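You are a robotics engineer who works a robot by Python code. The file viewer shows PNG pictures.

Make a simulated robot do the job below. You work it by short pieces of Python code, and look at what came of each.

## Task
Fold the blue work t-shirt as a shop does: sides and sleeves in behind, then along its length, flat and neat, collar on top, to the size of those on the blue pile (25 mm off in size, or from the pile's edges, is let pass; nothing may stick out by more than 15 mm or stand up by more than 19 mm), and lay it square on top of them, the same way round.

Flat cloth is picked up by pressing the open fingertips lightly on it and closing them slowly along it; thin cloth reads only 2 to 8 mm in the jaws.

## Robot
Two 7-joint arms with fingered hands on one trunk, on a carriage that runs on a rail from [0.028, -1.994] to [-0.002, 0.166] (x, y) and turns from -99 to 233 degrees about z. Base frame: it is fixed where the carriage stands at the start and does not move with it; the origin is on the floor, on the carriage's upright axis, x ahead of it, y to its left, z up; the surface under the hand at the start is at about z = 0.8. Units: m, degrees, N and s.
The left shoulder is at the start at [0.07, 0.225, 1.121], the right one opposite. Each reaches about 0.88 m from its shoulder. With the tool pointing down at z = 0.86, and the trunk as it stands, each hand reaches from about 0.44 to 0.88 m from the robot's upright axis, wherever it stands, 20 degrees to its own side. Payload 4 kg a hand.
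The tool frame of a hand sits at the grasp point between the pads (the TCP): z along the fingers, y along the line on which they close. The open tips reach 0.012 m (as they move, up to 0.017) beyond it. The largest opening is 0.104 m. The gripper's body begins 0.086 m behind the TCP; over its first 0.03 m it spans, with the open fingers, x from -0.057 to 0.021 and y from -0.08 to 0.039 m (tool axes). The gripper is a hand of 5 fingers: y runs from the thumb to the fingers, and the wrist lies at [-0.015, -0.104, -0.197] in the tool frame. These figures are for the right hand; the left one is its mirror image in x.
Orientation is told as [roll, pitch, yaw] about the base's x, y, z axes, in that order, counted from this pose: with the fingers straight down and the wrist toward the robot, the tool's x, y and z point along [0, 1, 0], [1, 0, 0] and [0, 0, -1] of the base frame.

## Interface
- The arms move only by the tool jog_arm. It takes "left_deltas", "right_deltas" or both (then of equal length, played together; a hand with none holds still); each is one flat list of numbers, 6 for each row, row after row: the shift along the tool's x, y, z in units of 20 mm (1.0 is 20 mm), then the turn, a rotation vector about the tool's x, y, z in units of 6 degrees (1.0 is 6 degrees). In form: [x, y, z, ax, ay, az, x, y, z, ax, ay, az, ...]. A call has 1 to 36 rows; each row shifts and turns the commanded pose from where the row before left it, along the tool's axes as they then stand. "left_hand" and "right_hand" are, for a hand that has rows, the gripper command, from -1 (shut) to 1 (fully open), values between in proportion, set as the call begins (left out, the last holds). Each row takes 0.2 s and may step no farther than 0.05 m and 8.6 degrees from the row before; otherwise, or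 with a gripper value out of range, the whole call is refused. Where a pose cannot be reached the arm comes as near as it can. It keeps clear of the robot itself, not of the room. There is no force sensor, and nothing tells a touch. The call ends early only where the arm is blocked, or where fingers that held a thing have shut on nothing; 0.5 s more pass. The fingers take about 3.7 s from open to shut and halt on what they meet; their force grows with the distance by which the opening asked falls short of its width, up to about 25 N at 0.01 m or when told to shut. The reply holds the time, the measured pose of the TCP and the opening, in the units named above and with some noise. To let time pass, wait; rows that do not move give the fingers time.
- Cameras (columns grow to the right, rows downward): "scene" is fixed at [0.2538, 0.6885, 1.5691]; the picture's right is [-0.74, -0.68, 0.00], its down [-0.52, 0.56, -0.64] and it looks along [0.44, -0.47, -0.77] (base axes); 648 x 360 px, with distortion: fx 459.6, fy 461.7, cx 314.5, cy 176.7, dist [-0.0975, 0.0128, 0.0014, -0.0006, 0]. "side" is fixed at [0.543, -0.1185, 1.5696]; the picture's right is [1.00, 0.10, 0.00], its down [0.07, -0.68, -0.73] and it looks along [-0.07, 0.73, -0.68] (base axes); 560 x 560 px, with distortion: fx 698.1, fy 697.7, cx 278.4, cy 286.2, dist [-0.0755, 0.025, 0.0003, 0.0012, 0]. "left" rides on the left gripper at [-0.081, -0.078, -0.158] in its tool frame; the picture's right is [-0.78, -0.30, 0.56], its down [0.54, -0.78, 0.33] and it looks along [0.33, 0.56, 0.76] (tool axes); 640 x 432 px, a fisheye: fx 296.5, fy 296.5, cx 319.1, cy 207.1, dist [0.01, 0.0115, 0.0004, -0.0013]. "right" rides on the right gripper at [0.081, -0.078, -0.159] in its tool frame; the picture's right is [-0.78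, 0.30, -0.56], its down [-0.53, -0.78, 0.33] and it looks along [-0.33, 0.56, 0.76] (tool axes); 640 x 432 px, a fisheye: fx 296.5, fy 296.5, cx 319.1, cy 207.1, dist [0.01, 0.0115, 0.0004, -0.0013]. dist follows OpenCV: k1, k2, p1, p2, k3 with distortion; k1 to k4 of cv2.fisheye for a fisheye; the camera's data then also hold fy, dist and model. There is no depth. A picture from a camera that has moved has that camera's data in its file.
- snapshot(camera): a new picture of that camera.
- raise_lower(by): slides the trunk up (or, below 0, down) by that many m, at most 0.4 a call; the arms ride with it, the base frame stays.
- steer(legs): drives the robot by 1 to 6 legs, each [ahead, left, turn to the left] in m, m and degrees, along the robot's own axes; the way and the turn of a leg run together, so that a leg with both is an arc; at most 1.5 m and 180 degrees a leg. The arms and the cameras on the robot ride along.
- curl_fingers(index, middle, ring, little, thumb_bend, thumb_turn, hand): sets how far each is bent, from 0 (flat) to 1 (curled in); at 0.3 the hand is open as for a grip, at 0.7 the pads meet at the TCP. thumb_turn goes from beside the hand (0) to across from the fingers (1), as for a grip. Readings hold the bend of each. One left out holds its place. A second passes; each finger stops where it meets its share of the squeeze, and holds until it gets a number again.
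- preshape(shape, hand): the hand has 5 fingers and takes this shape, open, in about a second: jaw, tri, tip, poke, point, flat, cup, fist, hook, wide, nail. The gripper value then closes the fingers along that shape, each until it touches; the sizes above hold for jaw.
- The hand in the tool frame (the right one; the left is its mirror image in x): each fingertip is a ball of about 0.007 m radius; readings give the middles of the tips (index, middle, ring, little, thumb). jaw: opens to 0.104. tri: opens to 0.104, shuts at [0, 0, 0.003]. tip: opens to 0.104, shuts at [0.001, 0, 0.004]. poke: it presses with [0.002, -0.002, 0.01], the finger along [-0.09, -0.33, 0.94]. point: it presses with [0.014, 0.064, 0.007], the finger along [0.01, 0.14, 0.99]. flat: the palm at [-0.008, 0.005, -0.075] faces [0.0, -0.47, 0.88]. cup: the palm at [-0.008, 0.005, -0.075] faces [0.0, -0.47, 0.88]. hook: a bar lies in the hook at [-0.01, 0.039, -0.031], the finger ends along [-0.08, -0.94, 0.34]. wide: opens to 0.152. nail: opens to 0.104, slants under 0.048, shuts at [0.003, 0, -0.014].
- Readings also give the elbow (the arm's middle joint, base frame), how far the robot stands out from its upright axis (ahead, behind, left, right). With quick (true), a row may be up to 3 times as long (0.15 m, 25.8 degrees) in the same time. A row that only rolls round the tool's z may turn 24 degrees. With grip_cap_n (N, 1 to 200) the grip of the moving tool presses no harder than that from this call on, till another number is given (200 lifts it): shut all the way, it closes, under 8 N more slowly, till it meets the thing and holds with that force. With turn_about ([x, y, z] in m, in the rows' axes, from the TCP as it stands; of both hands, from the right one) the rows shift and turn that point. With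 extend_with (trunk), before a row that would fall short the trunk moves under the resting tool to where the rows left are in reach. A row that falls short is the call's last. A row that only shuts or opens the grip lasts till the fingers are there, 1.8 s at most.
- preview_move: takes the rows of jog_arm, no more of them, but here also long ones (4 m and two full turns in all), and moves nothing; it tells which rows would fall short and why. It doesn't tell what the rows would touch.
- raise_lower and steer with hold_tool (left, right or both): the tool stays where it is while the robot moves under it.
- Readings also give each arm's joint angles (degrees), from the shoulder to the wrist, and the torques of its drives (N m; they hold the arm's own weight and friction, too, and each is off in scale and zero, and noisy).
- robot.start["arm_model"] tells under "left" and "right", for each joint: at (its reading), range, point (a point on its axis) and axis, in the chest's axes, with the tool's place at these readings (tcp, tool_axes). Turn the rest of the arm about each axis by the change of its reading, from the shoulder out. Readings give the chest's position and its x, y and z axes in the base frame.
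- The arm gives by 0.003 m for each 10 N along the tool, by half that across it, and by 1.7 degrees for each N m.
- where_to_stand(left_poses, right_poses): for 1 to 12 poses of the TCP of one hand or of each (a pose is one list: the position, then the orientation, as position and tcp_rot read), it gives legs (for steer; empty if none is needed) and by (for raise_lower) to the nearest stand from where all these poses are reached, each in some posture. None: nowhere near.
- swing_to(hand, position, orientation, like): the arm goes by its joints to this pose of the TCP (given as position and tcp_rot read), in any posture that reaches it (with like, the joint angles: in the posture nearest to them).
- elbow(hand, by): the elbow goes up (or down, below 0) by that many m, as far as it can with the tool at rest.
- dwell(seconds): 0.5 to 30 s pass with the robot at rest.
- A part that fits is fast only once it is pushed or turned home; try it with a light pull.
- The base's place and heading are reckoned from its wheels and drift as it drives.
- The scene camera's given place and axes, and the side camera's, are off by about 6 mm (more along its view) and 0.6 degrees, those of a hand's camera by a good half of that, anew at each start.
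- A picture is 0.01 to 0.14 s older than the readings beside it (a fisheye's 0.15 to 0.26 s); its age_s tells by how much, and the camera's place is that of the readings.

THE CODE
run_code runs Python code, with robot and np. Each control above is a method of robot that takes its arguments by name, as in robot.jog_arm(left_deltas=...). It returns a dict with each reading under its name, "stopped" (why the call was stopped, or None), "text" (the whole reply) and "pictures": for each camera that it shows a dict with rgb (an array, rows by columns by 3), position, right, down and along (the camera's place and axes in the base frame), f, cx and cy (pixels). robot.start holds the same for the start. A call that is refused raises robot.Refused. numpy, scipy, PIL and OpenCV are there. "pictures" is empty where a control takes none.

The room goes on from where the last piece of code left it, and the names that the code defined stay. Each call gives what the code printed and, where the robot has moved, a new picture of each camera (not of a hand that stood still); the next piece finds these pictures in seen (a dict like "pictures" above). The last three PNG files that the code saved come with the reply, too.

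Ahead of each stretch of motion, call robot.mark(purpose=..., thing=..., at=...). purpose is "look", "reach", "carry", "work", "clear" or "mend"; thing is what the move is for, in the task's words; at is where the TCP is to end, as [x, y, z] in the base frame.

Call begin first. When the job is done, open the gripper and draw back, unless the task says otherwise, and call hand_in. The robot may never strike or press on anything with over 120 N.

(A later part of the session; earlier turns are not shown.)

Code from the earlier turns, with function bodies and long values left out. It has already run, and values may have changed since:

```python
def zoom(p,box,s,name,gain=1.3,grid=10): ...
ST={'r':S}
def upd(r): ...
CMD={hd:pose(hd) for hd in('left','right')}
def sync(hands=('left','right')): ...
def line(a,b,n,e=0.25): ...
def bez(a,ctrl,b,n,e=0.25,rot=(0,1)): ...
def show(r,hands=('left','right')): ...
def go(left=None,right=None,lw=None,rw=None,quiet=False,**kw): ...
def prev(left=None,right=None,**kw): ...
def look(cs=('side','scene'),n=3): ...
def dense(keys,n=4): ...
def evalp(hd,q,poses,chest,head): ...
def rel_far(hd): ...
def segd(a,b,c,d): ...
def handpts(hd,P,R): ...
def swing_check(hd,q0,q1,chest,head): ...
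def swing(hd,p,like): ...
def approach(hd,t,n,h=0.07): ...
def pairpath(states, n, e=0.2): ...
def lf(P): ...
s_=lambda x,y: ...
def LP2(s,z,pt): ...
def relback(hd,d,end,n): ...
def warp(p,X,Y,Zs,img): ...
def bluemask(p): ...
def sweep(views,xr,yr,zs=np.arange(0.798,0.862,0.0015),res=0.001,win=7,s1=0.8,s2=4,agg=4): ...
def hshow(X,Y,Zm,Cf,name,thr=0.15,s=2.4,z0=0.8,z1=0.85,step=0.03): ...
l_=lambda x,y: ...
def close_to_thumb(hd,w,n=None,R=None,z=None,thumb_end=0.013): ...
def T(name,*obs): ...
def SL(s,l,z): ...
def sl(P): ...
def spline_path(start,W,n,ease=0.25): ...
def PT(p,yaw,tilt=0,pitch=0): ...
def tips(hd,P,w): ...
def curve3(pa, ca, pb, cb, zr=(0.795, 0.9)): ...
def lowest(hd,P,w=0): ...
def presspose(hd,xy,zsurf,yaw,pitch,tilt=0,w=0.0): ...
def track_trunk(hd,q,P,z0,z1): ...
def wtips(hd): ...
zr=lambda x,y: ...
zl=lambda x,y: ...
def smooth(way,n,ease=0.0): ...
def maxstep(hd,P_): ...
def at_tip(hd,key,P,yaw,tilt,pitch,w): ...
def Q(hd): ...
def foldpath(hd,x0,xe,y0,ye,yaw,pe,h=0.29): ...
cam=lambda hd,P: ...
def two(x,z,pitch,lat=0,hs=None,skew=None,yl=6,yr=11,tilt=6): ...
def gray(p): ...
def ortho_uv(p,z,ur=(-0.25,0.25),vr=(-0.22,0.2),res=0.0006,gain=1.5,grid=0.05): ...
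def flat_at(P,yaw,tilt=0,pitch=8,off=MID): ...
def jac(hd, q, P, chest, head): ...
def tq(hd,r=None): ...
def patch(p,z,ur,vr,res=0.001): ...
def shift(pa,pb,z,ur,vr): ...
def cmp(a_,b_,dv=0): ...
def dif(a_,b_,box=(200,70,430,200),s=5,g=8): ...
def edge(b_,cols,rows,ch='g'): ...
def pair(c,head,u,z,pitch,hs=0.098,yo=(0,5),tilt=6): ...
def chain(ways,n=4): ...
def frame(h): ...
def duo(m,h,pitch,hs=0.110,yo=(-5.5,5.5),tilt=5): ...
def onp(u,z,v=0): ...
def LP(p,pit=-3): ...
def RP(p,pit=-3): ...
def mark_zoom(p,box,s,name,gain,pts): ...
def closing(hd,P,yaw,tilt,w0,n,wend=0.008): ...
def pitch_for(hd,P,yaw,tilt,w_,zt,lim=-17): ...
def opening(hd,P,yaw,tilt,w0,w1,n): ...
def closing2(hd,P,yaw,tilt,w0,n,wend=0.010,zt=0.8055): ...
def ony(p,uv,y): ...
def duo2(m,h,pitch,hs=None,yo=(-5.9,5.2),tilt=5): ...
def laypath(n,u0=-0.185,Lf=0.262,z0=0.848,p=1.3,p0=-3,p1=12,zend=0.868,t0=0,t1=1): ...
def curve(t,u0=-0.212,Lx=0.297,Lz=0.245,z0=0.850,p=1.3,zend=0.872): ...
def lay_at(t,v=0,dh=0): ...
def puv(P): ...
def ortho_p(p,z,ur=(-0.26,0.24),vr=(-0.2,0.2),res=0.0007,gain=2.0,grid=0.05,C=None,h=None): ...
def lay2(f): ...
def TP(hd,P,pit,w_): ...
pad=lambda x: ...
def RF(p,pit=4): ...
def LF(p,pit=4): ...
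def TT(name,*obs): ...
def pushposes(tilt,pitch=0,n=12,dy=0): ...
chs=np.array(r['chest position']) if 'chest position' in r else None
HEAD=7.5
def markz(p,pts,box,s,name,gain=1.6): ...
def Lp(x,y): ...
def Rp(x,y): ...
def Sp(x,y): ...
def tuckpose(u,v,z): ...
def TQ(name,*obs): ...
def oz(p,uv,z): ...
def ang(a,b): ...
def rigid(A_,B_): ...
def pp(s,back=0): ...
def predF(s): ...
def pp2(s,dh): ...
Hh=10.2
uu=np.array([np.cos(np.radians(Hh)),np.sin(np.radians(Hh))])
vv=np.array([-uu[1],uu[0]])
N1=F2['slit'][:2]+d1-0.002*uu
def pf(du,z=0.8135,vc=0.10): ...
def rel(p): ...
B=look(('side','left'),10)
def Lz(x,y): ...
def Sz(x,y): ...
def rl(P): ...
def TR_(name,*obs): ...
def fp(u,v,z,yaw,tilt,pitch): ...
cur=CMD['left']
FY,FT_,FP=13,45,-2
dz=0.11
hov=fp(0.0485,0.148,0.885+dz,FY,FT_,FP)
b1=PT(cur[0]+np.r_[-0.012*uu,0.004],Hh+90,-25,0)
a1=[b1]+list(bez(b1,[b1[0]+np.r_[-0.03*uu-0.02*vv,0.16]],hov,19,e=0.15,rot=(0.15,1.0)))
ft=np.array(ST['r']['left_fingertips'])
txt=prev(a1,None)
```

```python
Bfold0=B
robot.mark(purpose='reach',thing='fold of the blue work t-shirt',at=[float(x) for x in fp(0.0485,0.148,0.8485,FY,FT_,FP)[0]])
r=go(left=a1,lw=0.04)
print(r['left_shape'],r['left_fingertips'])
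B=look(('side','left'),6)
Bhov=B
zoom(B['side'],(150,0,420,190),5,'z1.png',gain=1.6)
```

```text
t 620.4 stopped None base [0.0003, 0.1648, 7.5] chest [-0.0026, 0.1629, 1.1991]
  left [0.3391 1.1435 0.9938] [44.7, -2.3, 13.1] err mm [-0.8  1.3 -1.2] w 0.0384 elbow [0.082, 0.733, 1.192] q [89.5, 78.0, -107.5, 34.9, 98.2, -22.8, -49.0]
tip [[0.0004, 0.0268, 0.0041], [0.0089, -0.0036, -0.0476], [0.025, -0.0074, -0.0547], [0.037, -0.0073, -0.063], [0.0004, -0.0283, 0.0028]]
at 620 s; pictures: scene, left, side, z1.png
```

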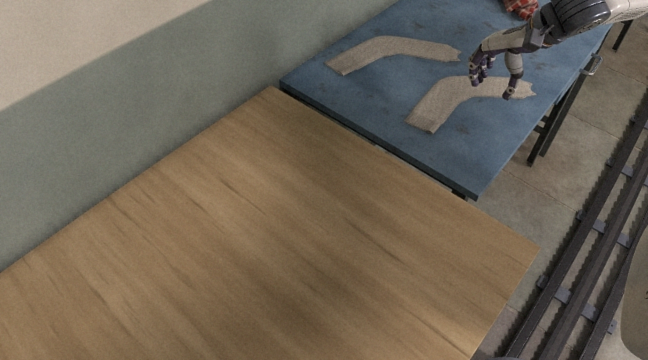

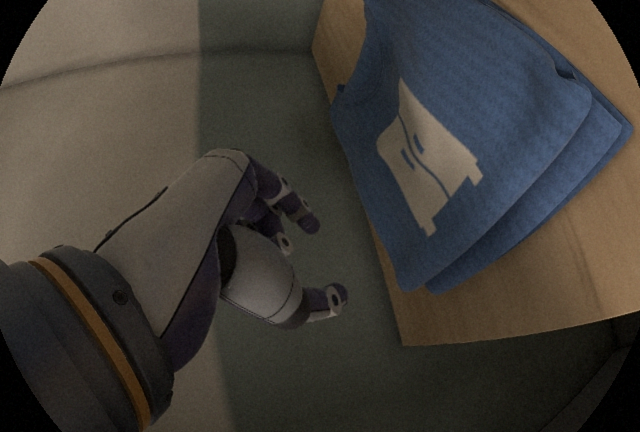

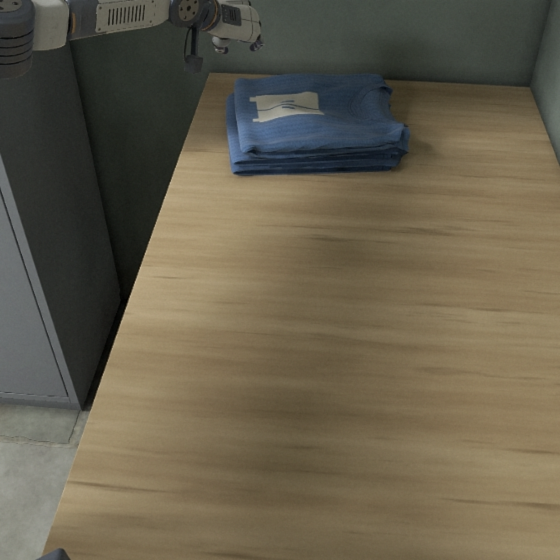

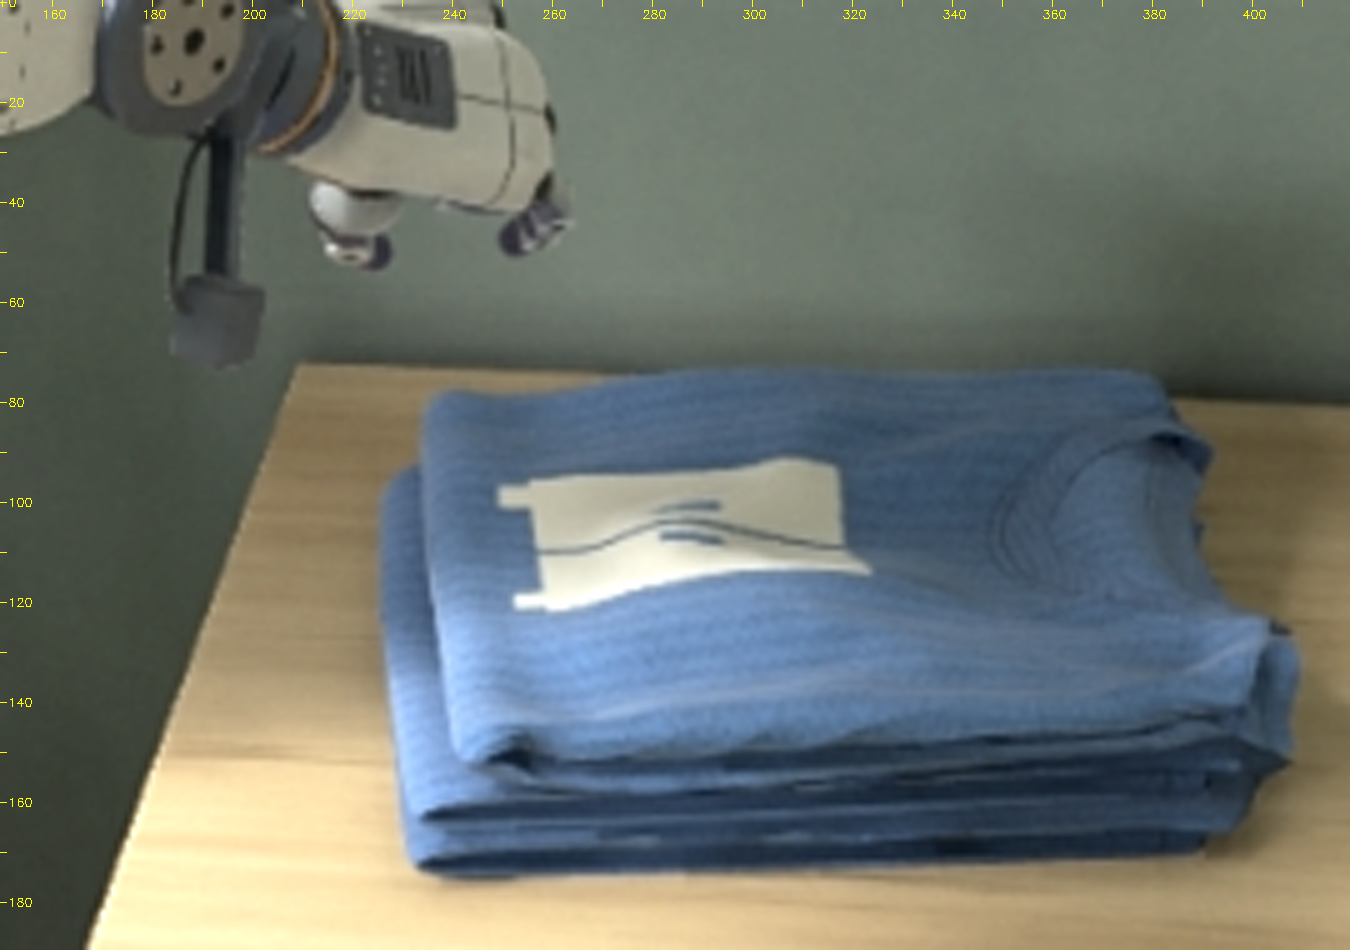

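```python
r=upd(robot.raise_lower(by=-dz)); sync()
chs=np.array(r['chest position']); show(r)
B=look(('side','left'),4)
tp=np.array(wtips('left')); print([rel(x) for x in tp])
dn=[tp[0]*np.array([1,1,0])+np.array([0,0,0.856]),tp[4]*np.array([1,1,0])+np.array([0,0,0.8355])]
markz(B['side'],list(tp)+dn,(190,60,320,190),8,'z1.png',1.8)
markz(B['left'],list(tp)+dn,(260,130,560,400),4,'z2.png',2.6)
```

```text
t 622.5 stopped None base [0.0003, 0.1648, 7.5] chest [-0.0028, 0.1628, 1.0908]
  left [0.3382 1.1434 0.8843] [44.7, -2.3, 13.2] err mm [0. 0. 0.] w 0.0384 elbow [0.081, 0.733, 1.082] q [87.8, 78.2, -105.1, 35.0, 97.2, -23.0, -48.8]
  right [ 0.4695 -0.059   0.9115] [-0.3, 4.9, -5.2] err mm [0. 0. 0.] w 0.0502 elbow [0.249, -0.355, 1.084] q [84.1, 74.2, -77.7, 135.7, 62.7, -86.9, 73.5]
[array([0.074, 0.154, 0.883]), array([0.043, 0.122, 0.924]), array([0.038, 0.128, 0.94 ]), array([0.038, 0.131, 0.955]), array([0.019, 0.15 , 0.882])]
at 622 s; pictures: scene, right, left, side, z1.png, z2.png
```

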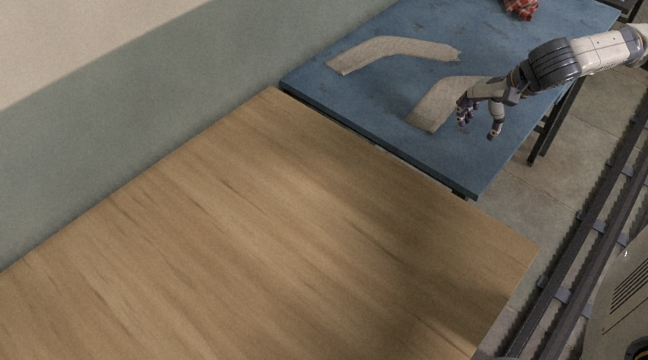

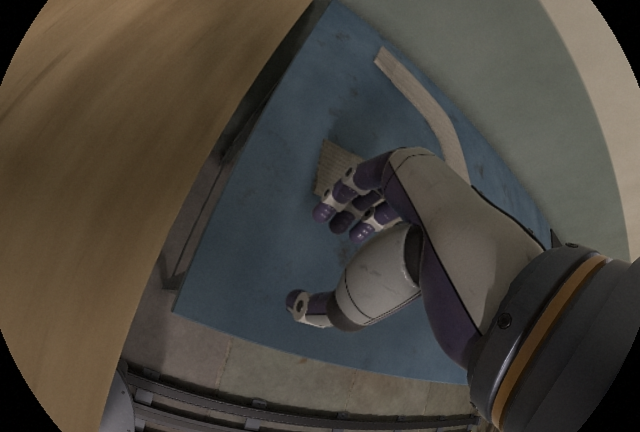

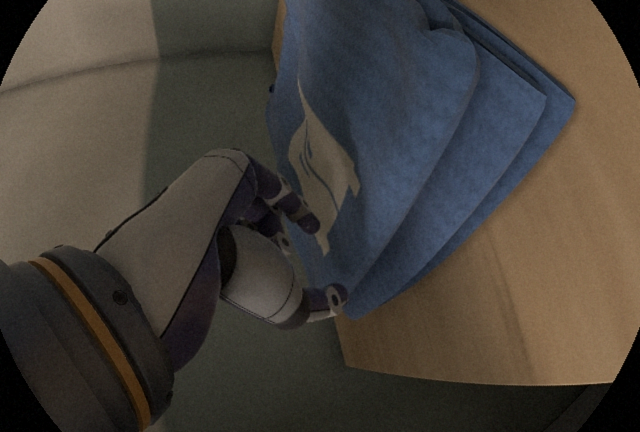

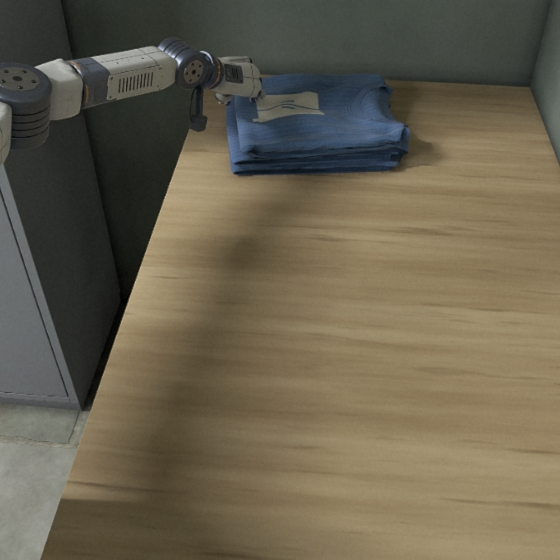

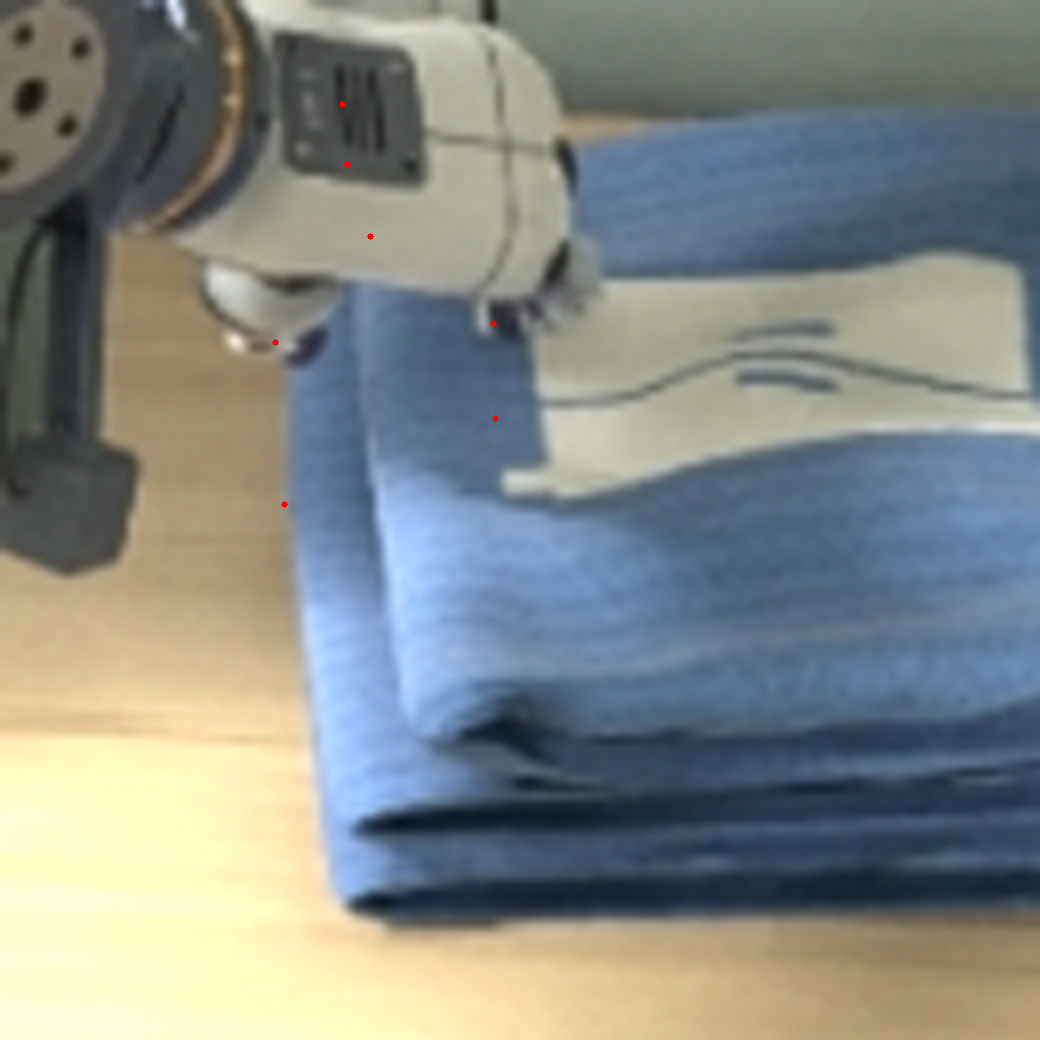

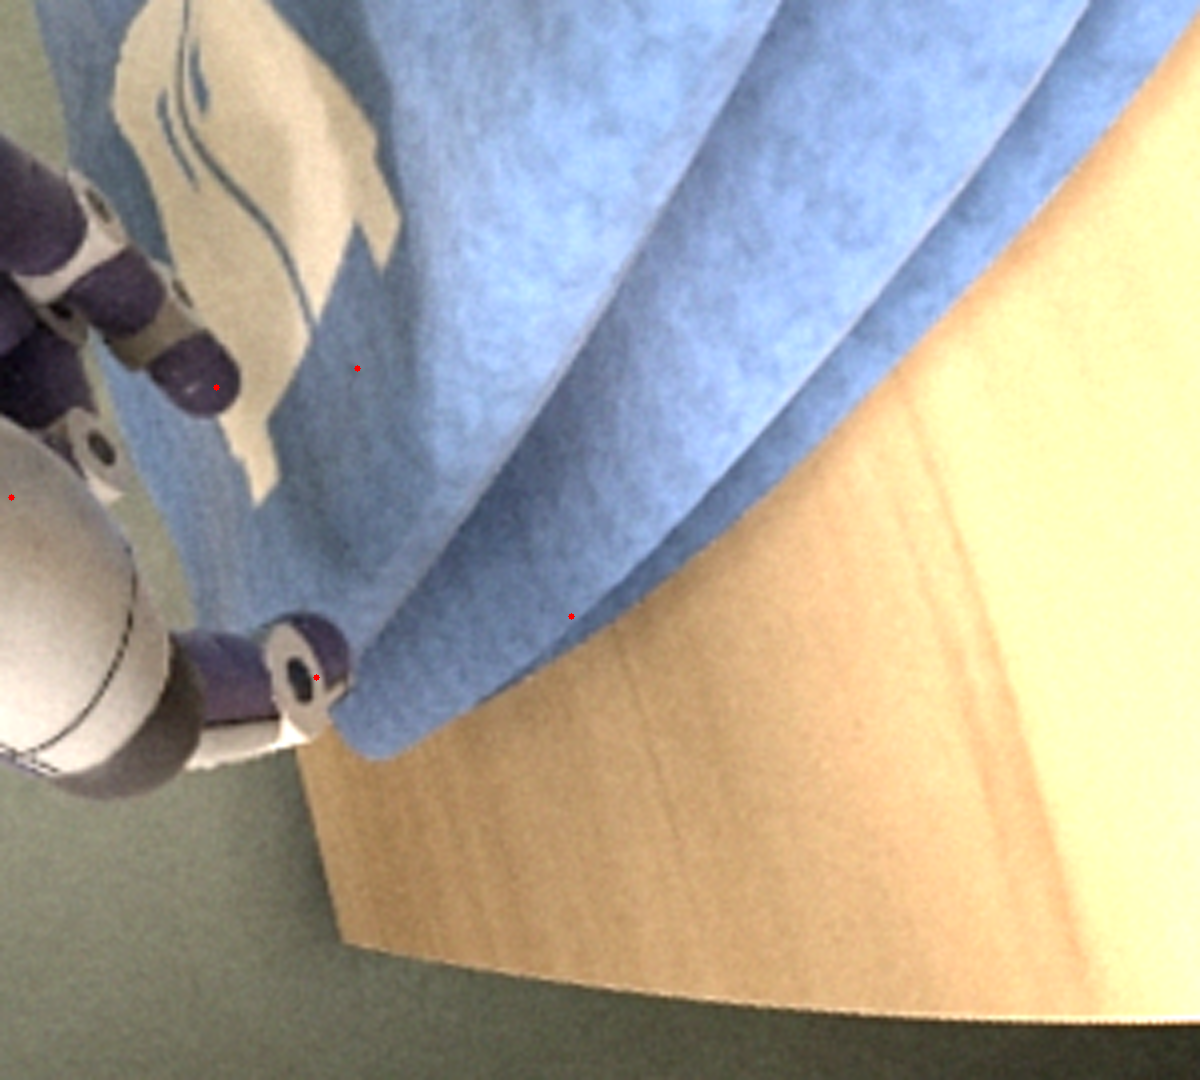

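```python
pz=fp(0.0495,0.148,0.8488,FY,FT_,FP)
robot.mark(purpose='reach',thing='fold of the blue work t-shirt',at=[float(x) for x in pz[0]])
r=go(left=line(CMD['left'],pz,6,0.35))
B=look(('side','left'),4)
tp=np.array(wtips('left')); print([rel(x) for x in tp], r['left_fingertips'], r['left_joint torques'])
zoom(B['side'],(190,60,420,190),6,'z1.png',gain=1.7)
zoom(B['left'],(240,130,480,400),4,'z2.png',gain=2.6,grid=20)
```

```text
t 624.2 stopped None base [0.0003, 0.1648, 7.5] chest [-0.003, 0.1621, 1.091]
  left [0.3409 1.1426 0.8506] [45.1, -2.2, 12.8] err mm [0.  0.3 1.8] w 0.0393 elbow [0.094, 0.73, 1.067] q [79.2, 75.6, -102.5, 31.4, 105.6, -18.7, -53.8]
[array([0.076, 0.153, 0.849]), array([0.046, 0.121, 0.89 ]), array([0.041, 0.127, 0.907]), array([0.04 , 0.129, 0.921]), array([0.021, 0.149, 0.848])] [[0.0005, 0.0267, 0.0038], [0.0089, -0.0036, -0.0476], [0.025, -0.0074, -0.0547], [0.037, -0.0073, -0.063], [0.0004, -0.0283, 0.0028]] [6.56, 3.41, 2.51, -2.04, 0.07, 0.05, 0.24]
at 624 s; pictures: scene, left, side, z1.png, z2.png
```

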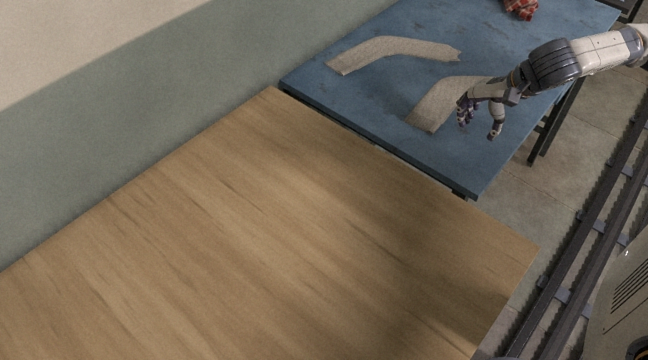

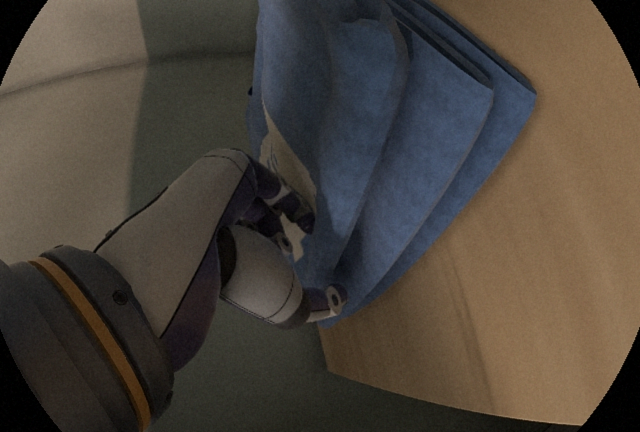

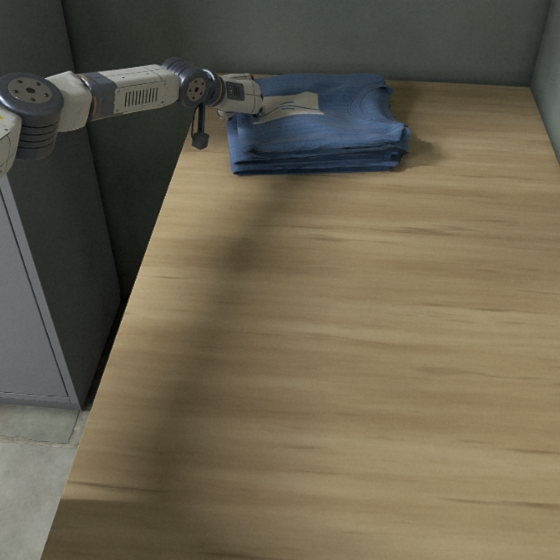

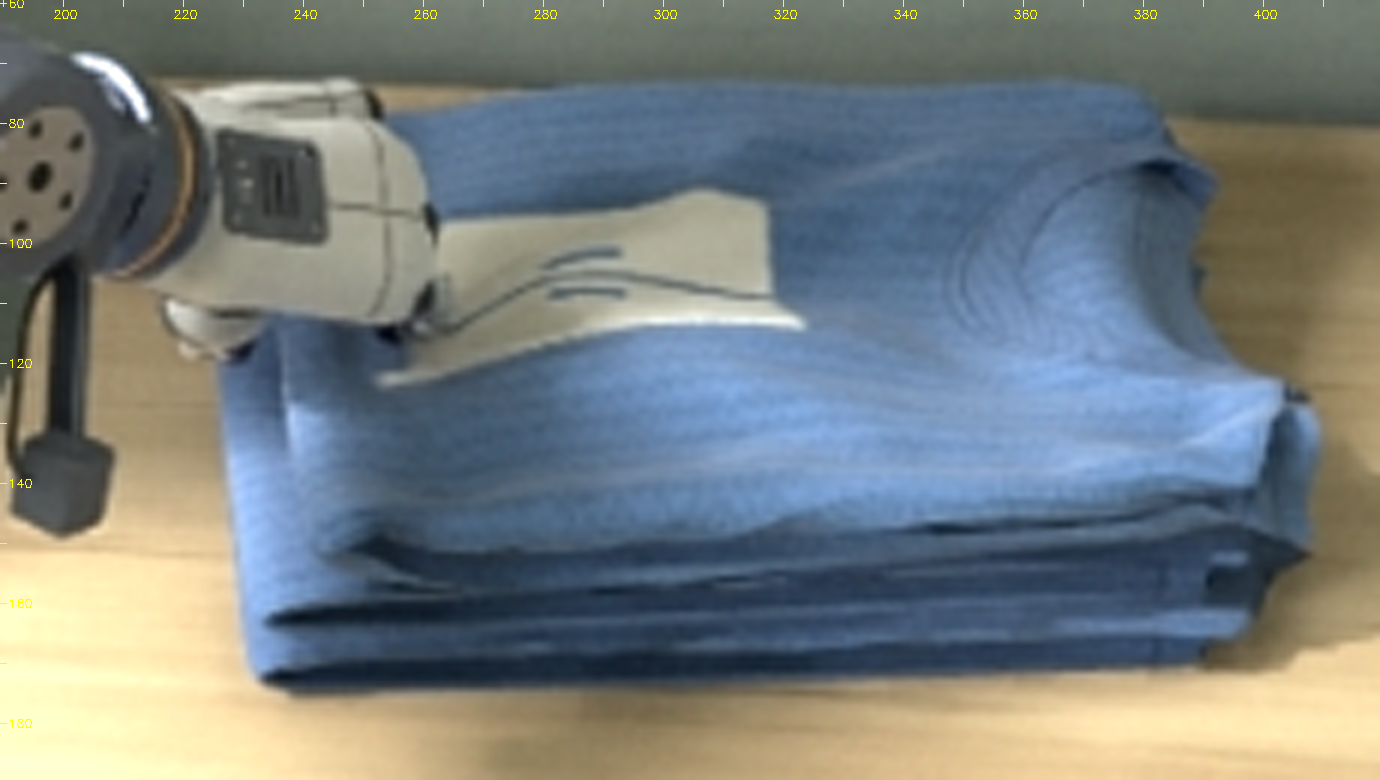

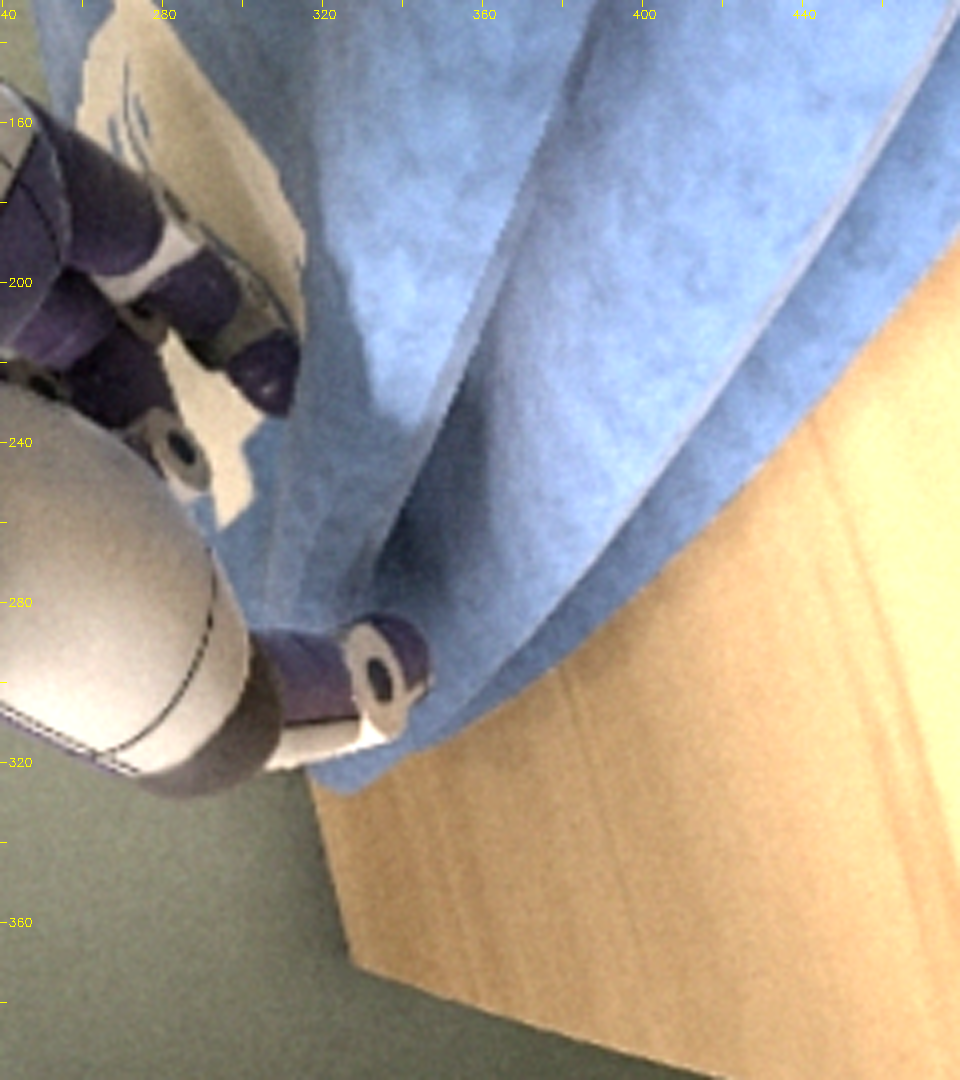

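```python
z0=0.8465
r=go(left=[fp(0.0495,0.148,z0,FY,FT_,FP)],quiet=True)
print([rel(x) for x in np.array(wtips('left'))])
us=[0.0495+0.0028*(i+1) for i in range(5)]+[0.0645]*4
robot.mark(purpose='work',thing='fold of the blue work t-shirt',at=[float(x) for x in fp(0.0645,0.148,z0,FY,FT_,FP)[0]])
r=go(left=[fp(u,0.148+0.05*(u-0.0495),z0+0.035*(u-0.0495),FY,FT_,FP) for u in us],lw=0.0,grip_cap_n=15)
B=look(('side','left'),4)
tp=np.array(wtips('left')); print([rel(x) for x in tp], r['left_fingertips'], r['left_joint torques'])
zoom(B['side'],(190,60,420,190),6,'z1.png',gain=1.7)
zoom(B['left'],(240,130,480,400),4,'z2.png',gain=2.6,grid=20)
```

```text
[array([0.076, 0.152, 0.849]), array([0.045, 0.12 , 0.89 ]), array([0.041, 0.127, 0.906]), array([0.04 , 0.129, 0.92 ]), array([0.021, 0.149, 0.847])]
t 626.8 stopped None base [0.0003, 0.1649, 7.5] chest [-0.0028, 0.1613, 1.0909]
  left [0.3581 1.1456 0.8524] [45.4, -2.5, 12.8] err mm [ 2.6 -0.1  5.4] w 0.0094 elbow [0.122, 0.723, 1.057] q [76.4, 70.6, -98.1, 23.2, 111.3, -20.1, -61.5]
[array([0.073, 0.15 , 0.85 ]), array([0.064, 0.12 , 0.892]), array([0.059, 0.126, 0.909]), array([0.057, 0.128, 0.922]), array([0.05 , 0.148, 0.85 ])] [[-0.0008, 0.0063, 0.0029], [0.0086, -0.0026, -0.0479], [0.0251, -0.007, -0.0554], [0.0362, -0.008, -0.063], [-0.0007, -0.017, 0.0014]] [3.53, 5.22, 0.21, -1.9, -0.04, -1.65, 0.36]
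at 628 s; pictures: scene, left, side, z1.png, z2.png
```

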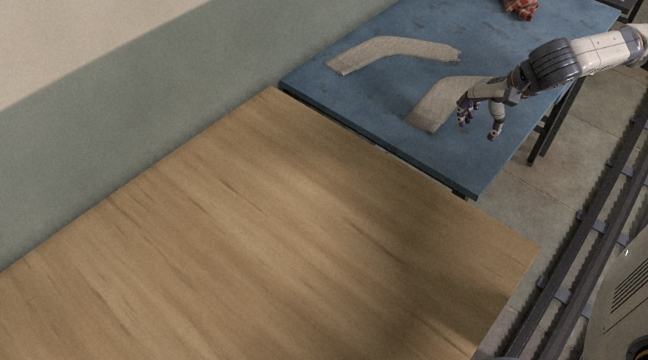

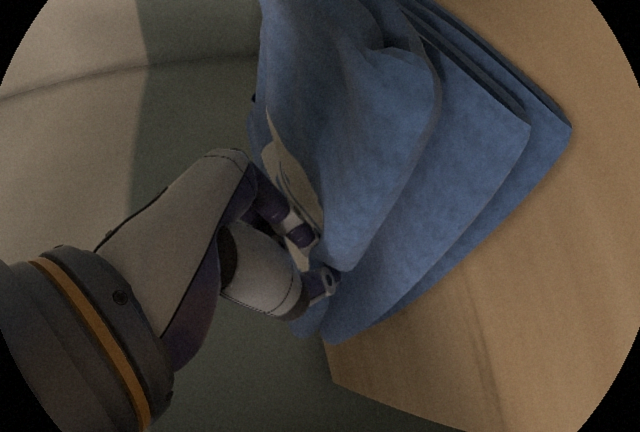

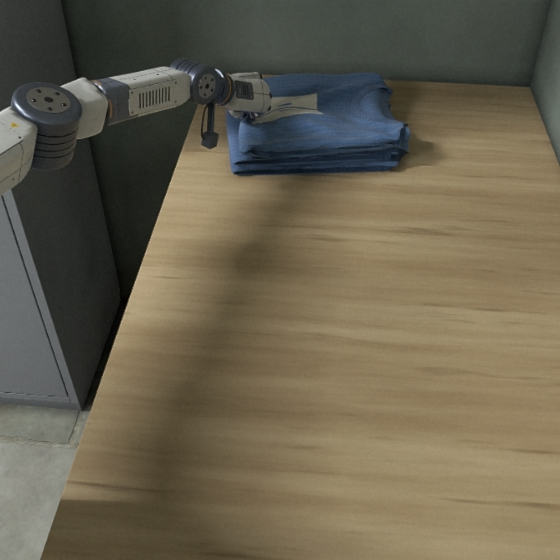

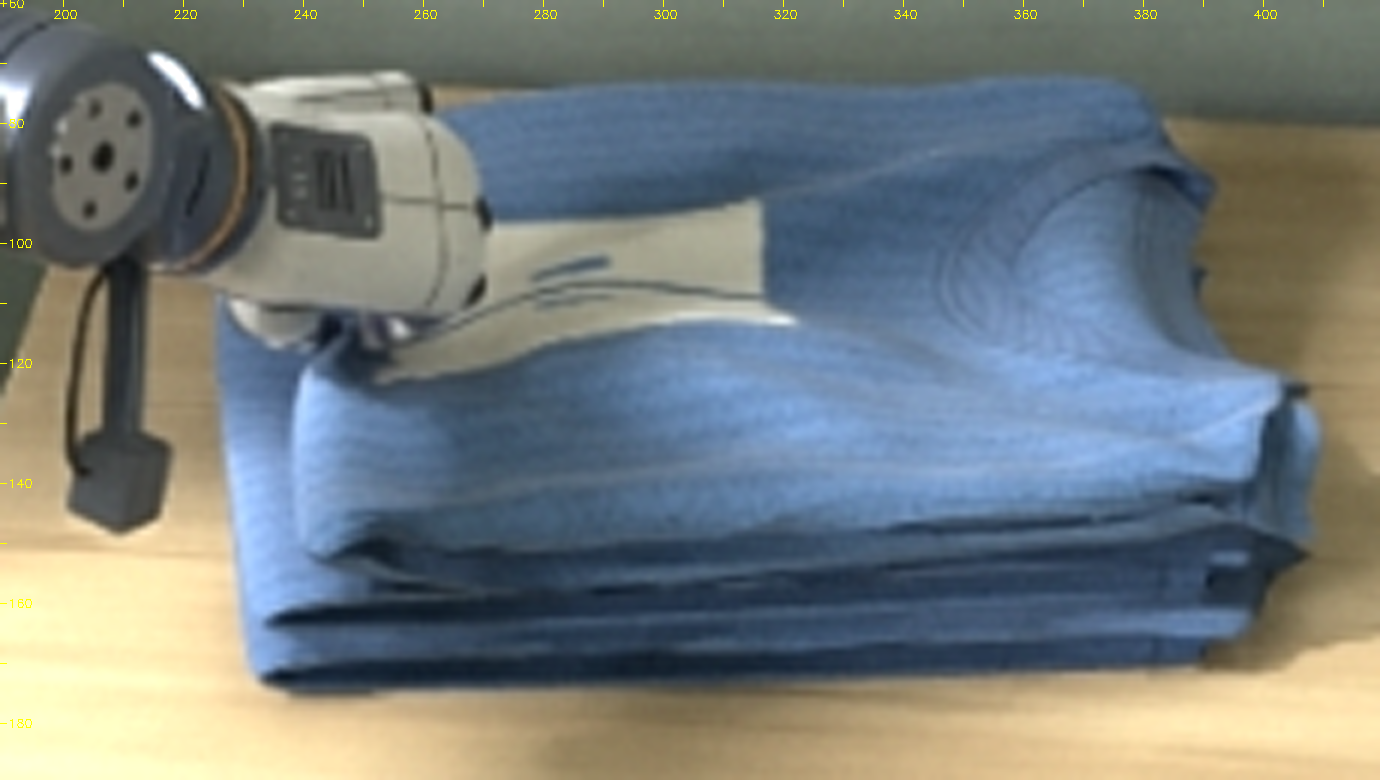

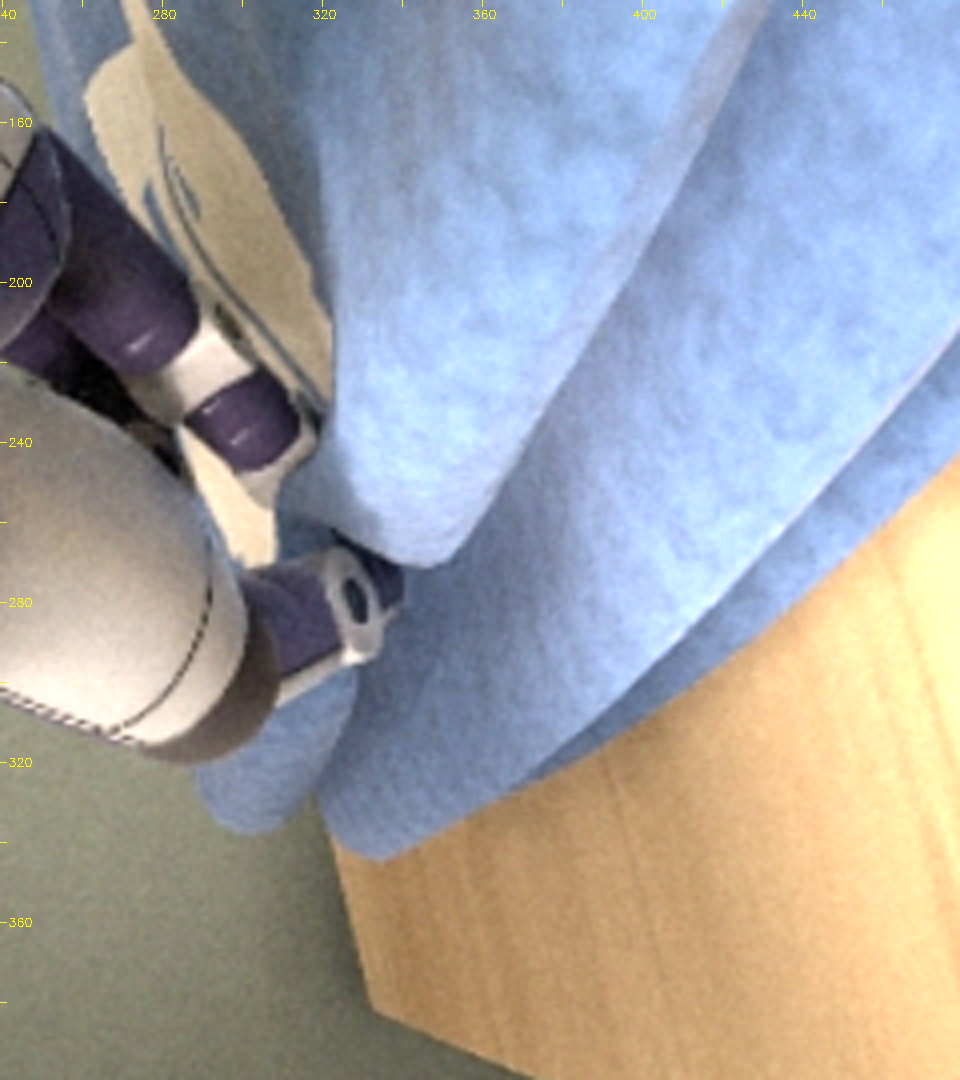

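```python
Bg=B
way=[(0.066,0.149,0.852),(0.066,0.149,0.857),(0.0645,0.1485,0.860),(0.061,0.148,0.861),(0.057,0.147,0.861),(0.053,0.146,0.861),(0.051,0.1455,0.861)]
robot.mark(purpose='work',thing='fold of the blue work t-shirt',at=[float(x) for x in fp(*way[-1],FY,FT_,FP)[0]])
r=go(left=[fp(*w,FY,FT_,FP) for w in way])
B=look(('side','left'),5)
tp=np.array(wtips('left')); print([rel(x) for x in tp], r['left_fingertips'], r['left_joint torques'])
zoom(B['side'],(190,60,420,190),6,'z1.png',gain=1.7)
zoom(B['left'],(240,0,620,400),3,'z2.png',gain=2.6,grid=20)
```

```text
t 629.4 stopped None base [0.0003, 0.1648, 7.5] chest [-0.0027, 0.163, 1.0909]
  left [0.3435 1.1398 0.8599] [45.1, -1.9, 12.8] err mm [ 0.7 -0.4 -1.1] w 0.0026 elbow [0.088, 0.732, 1.073] q [82.4, 76.8, -103.8, 34.2, 98.8, -20.1, -48.2]
[array([0.053, 0.147, 0.856]), array([0.05 , 0.111, 0.907]), array([0.046, 0.115, 0.924]), array([0.044, 0.121, 0.936]), array([0.039, 0.144, 0.858])] [[-0.0017, 0.0013, 0.004], [0.009, -0.002, -0.0575], [0.0246, -0.0046, -0.066], [0.0367, -0.0057, -0.0707], [-0.0012, -0.0128, 0.0009]] [8.69, 3.99, 3.68, -2.72, -0.11, 0.69, 0.2]
at 633 s; pictures: scene, left, side, z1.png, z2.png
```

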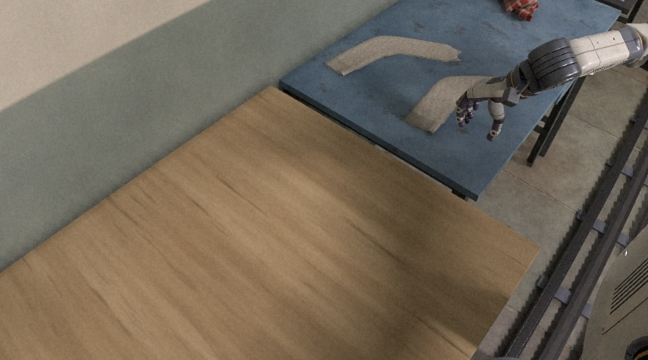

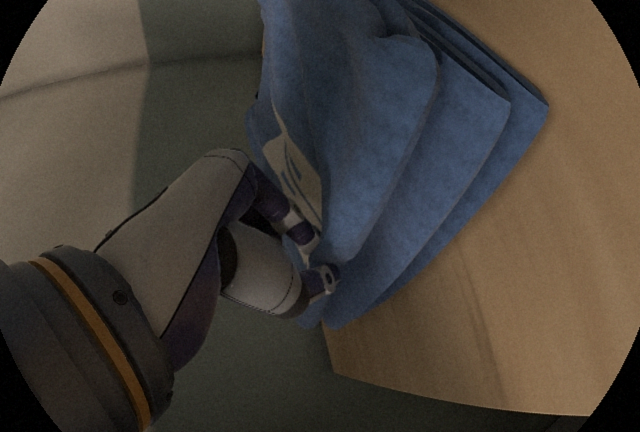

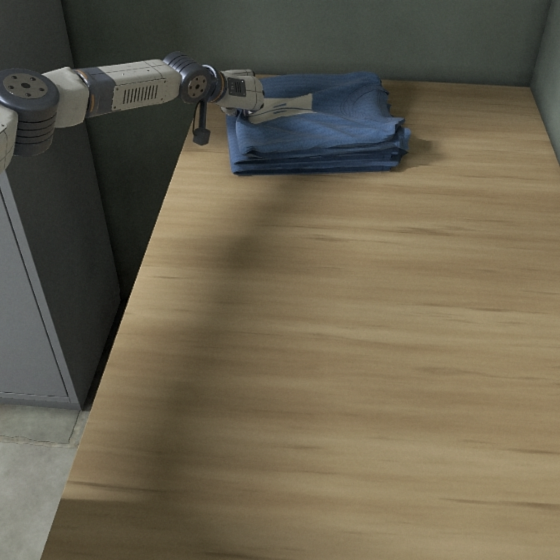

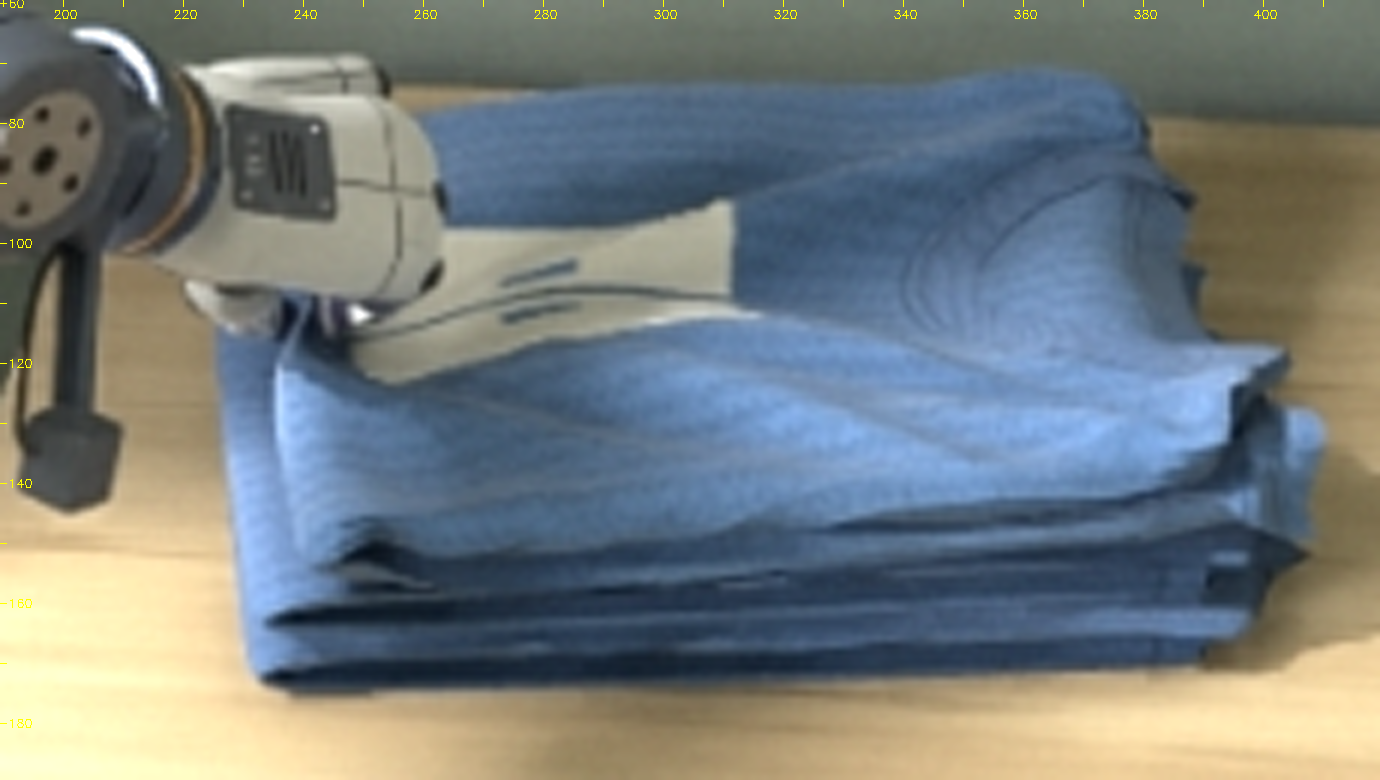

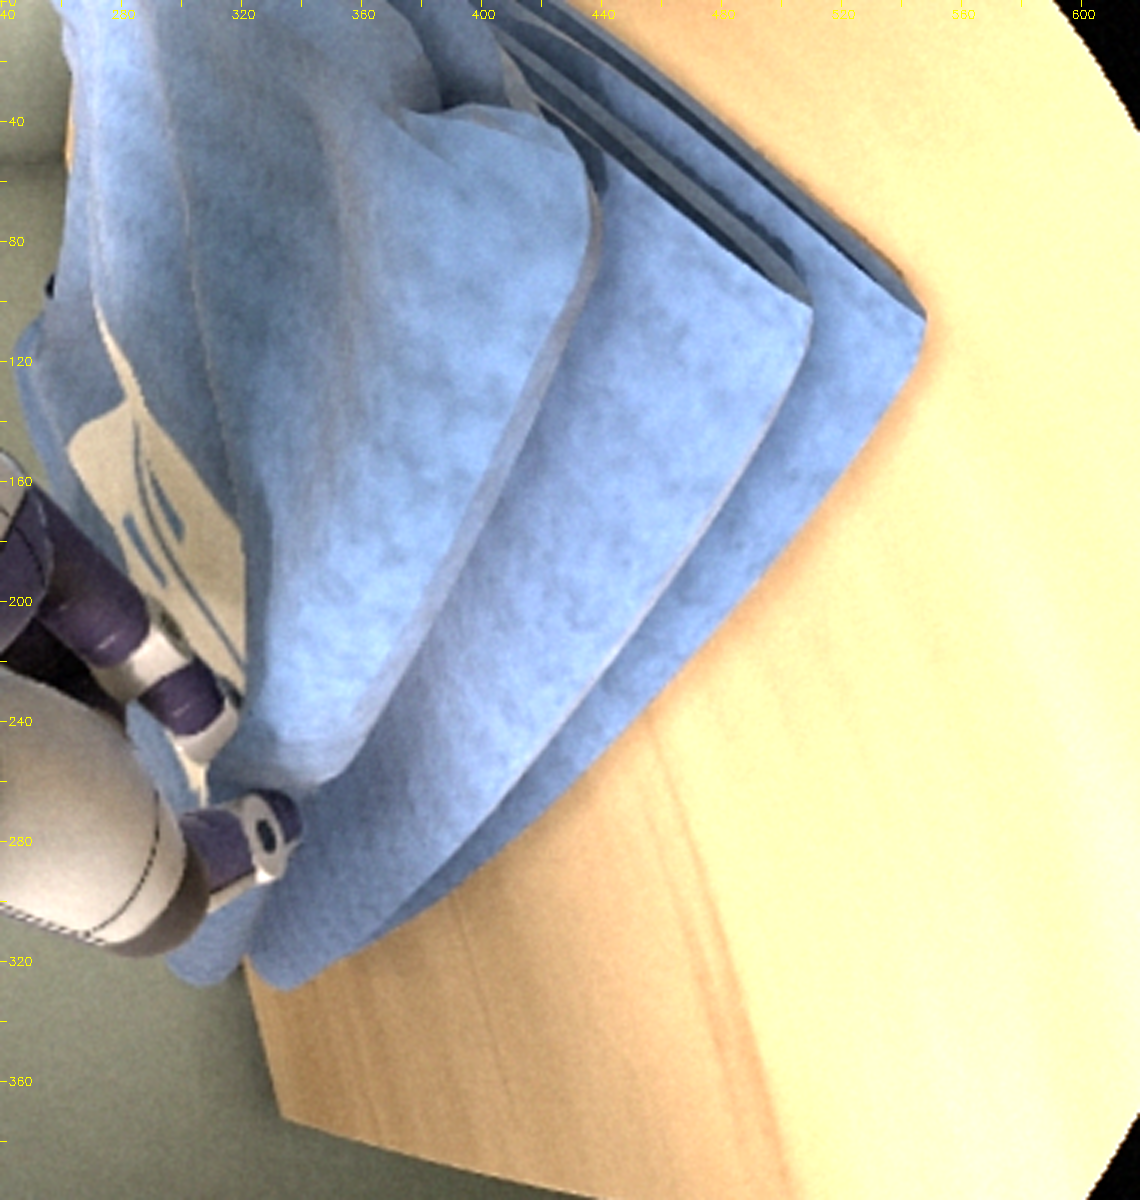

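```python
B=look(('side','left'),8)
zoom(B['side'],(335,65,420,180),11,'z1.png',gain=2.2)
zoom(B['side'],(215,68,300,180),11,'z2.png',gain=2.2)
zoom(B['left'],(270,200,380,340),9,'z3.png',gain=3.0,grid=10)
print(ST['r']['left_grip_width'])
```

```text
0.0026
at 637 s; pictures: z1.png, z2.png, z3.png
```

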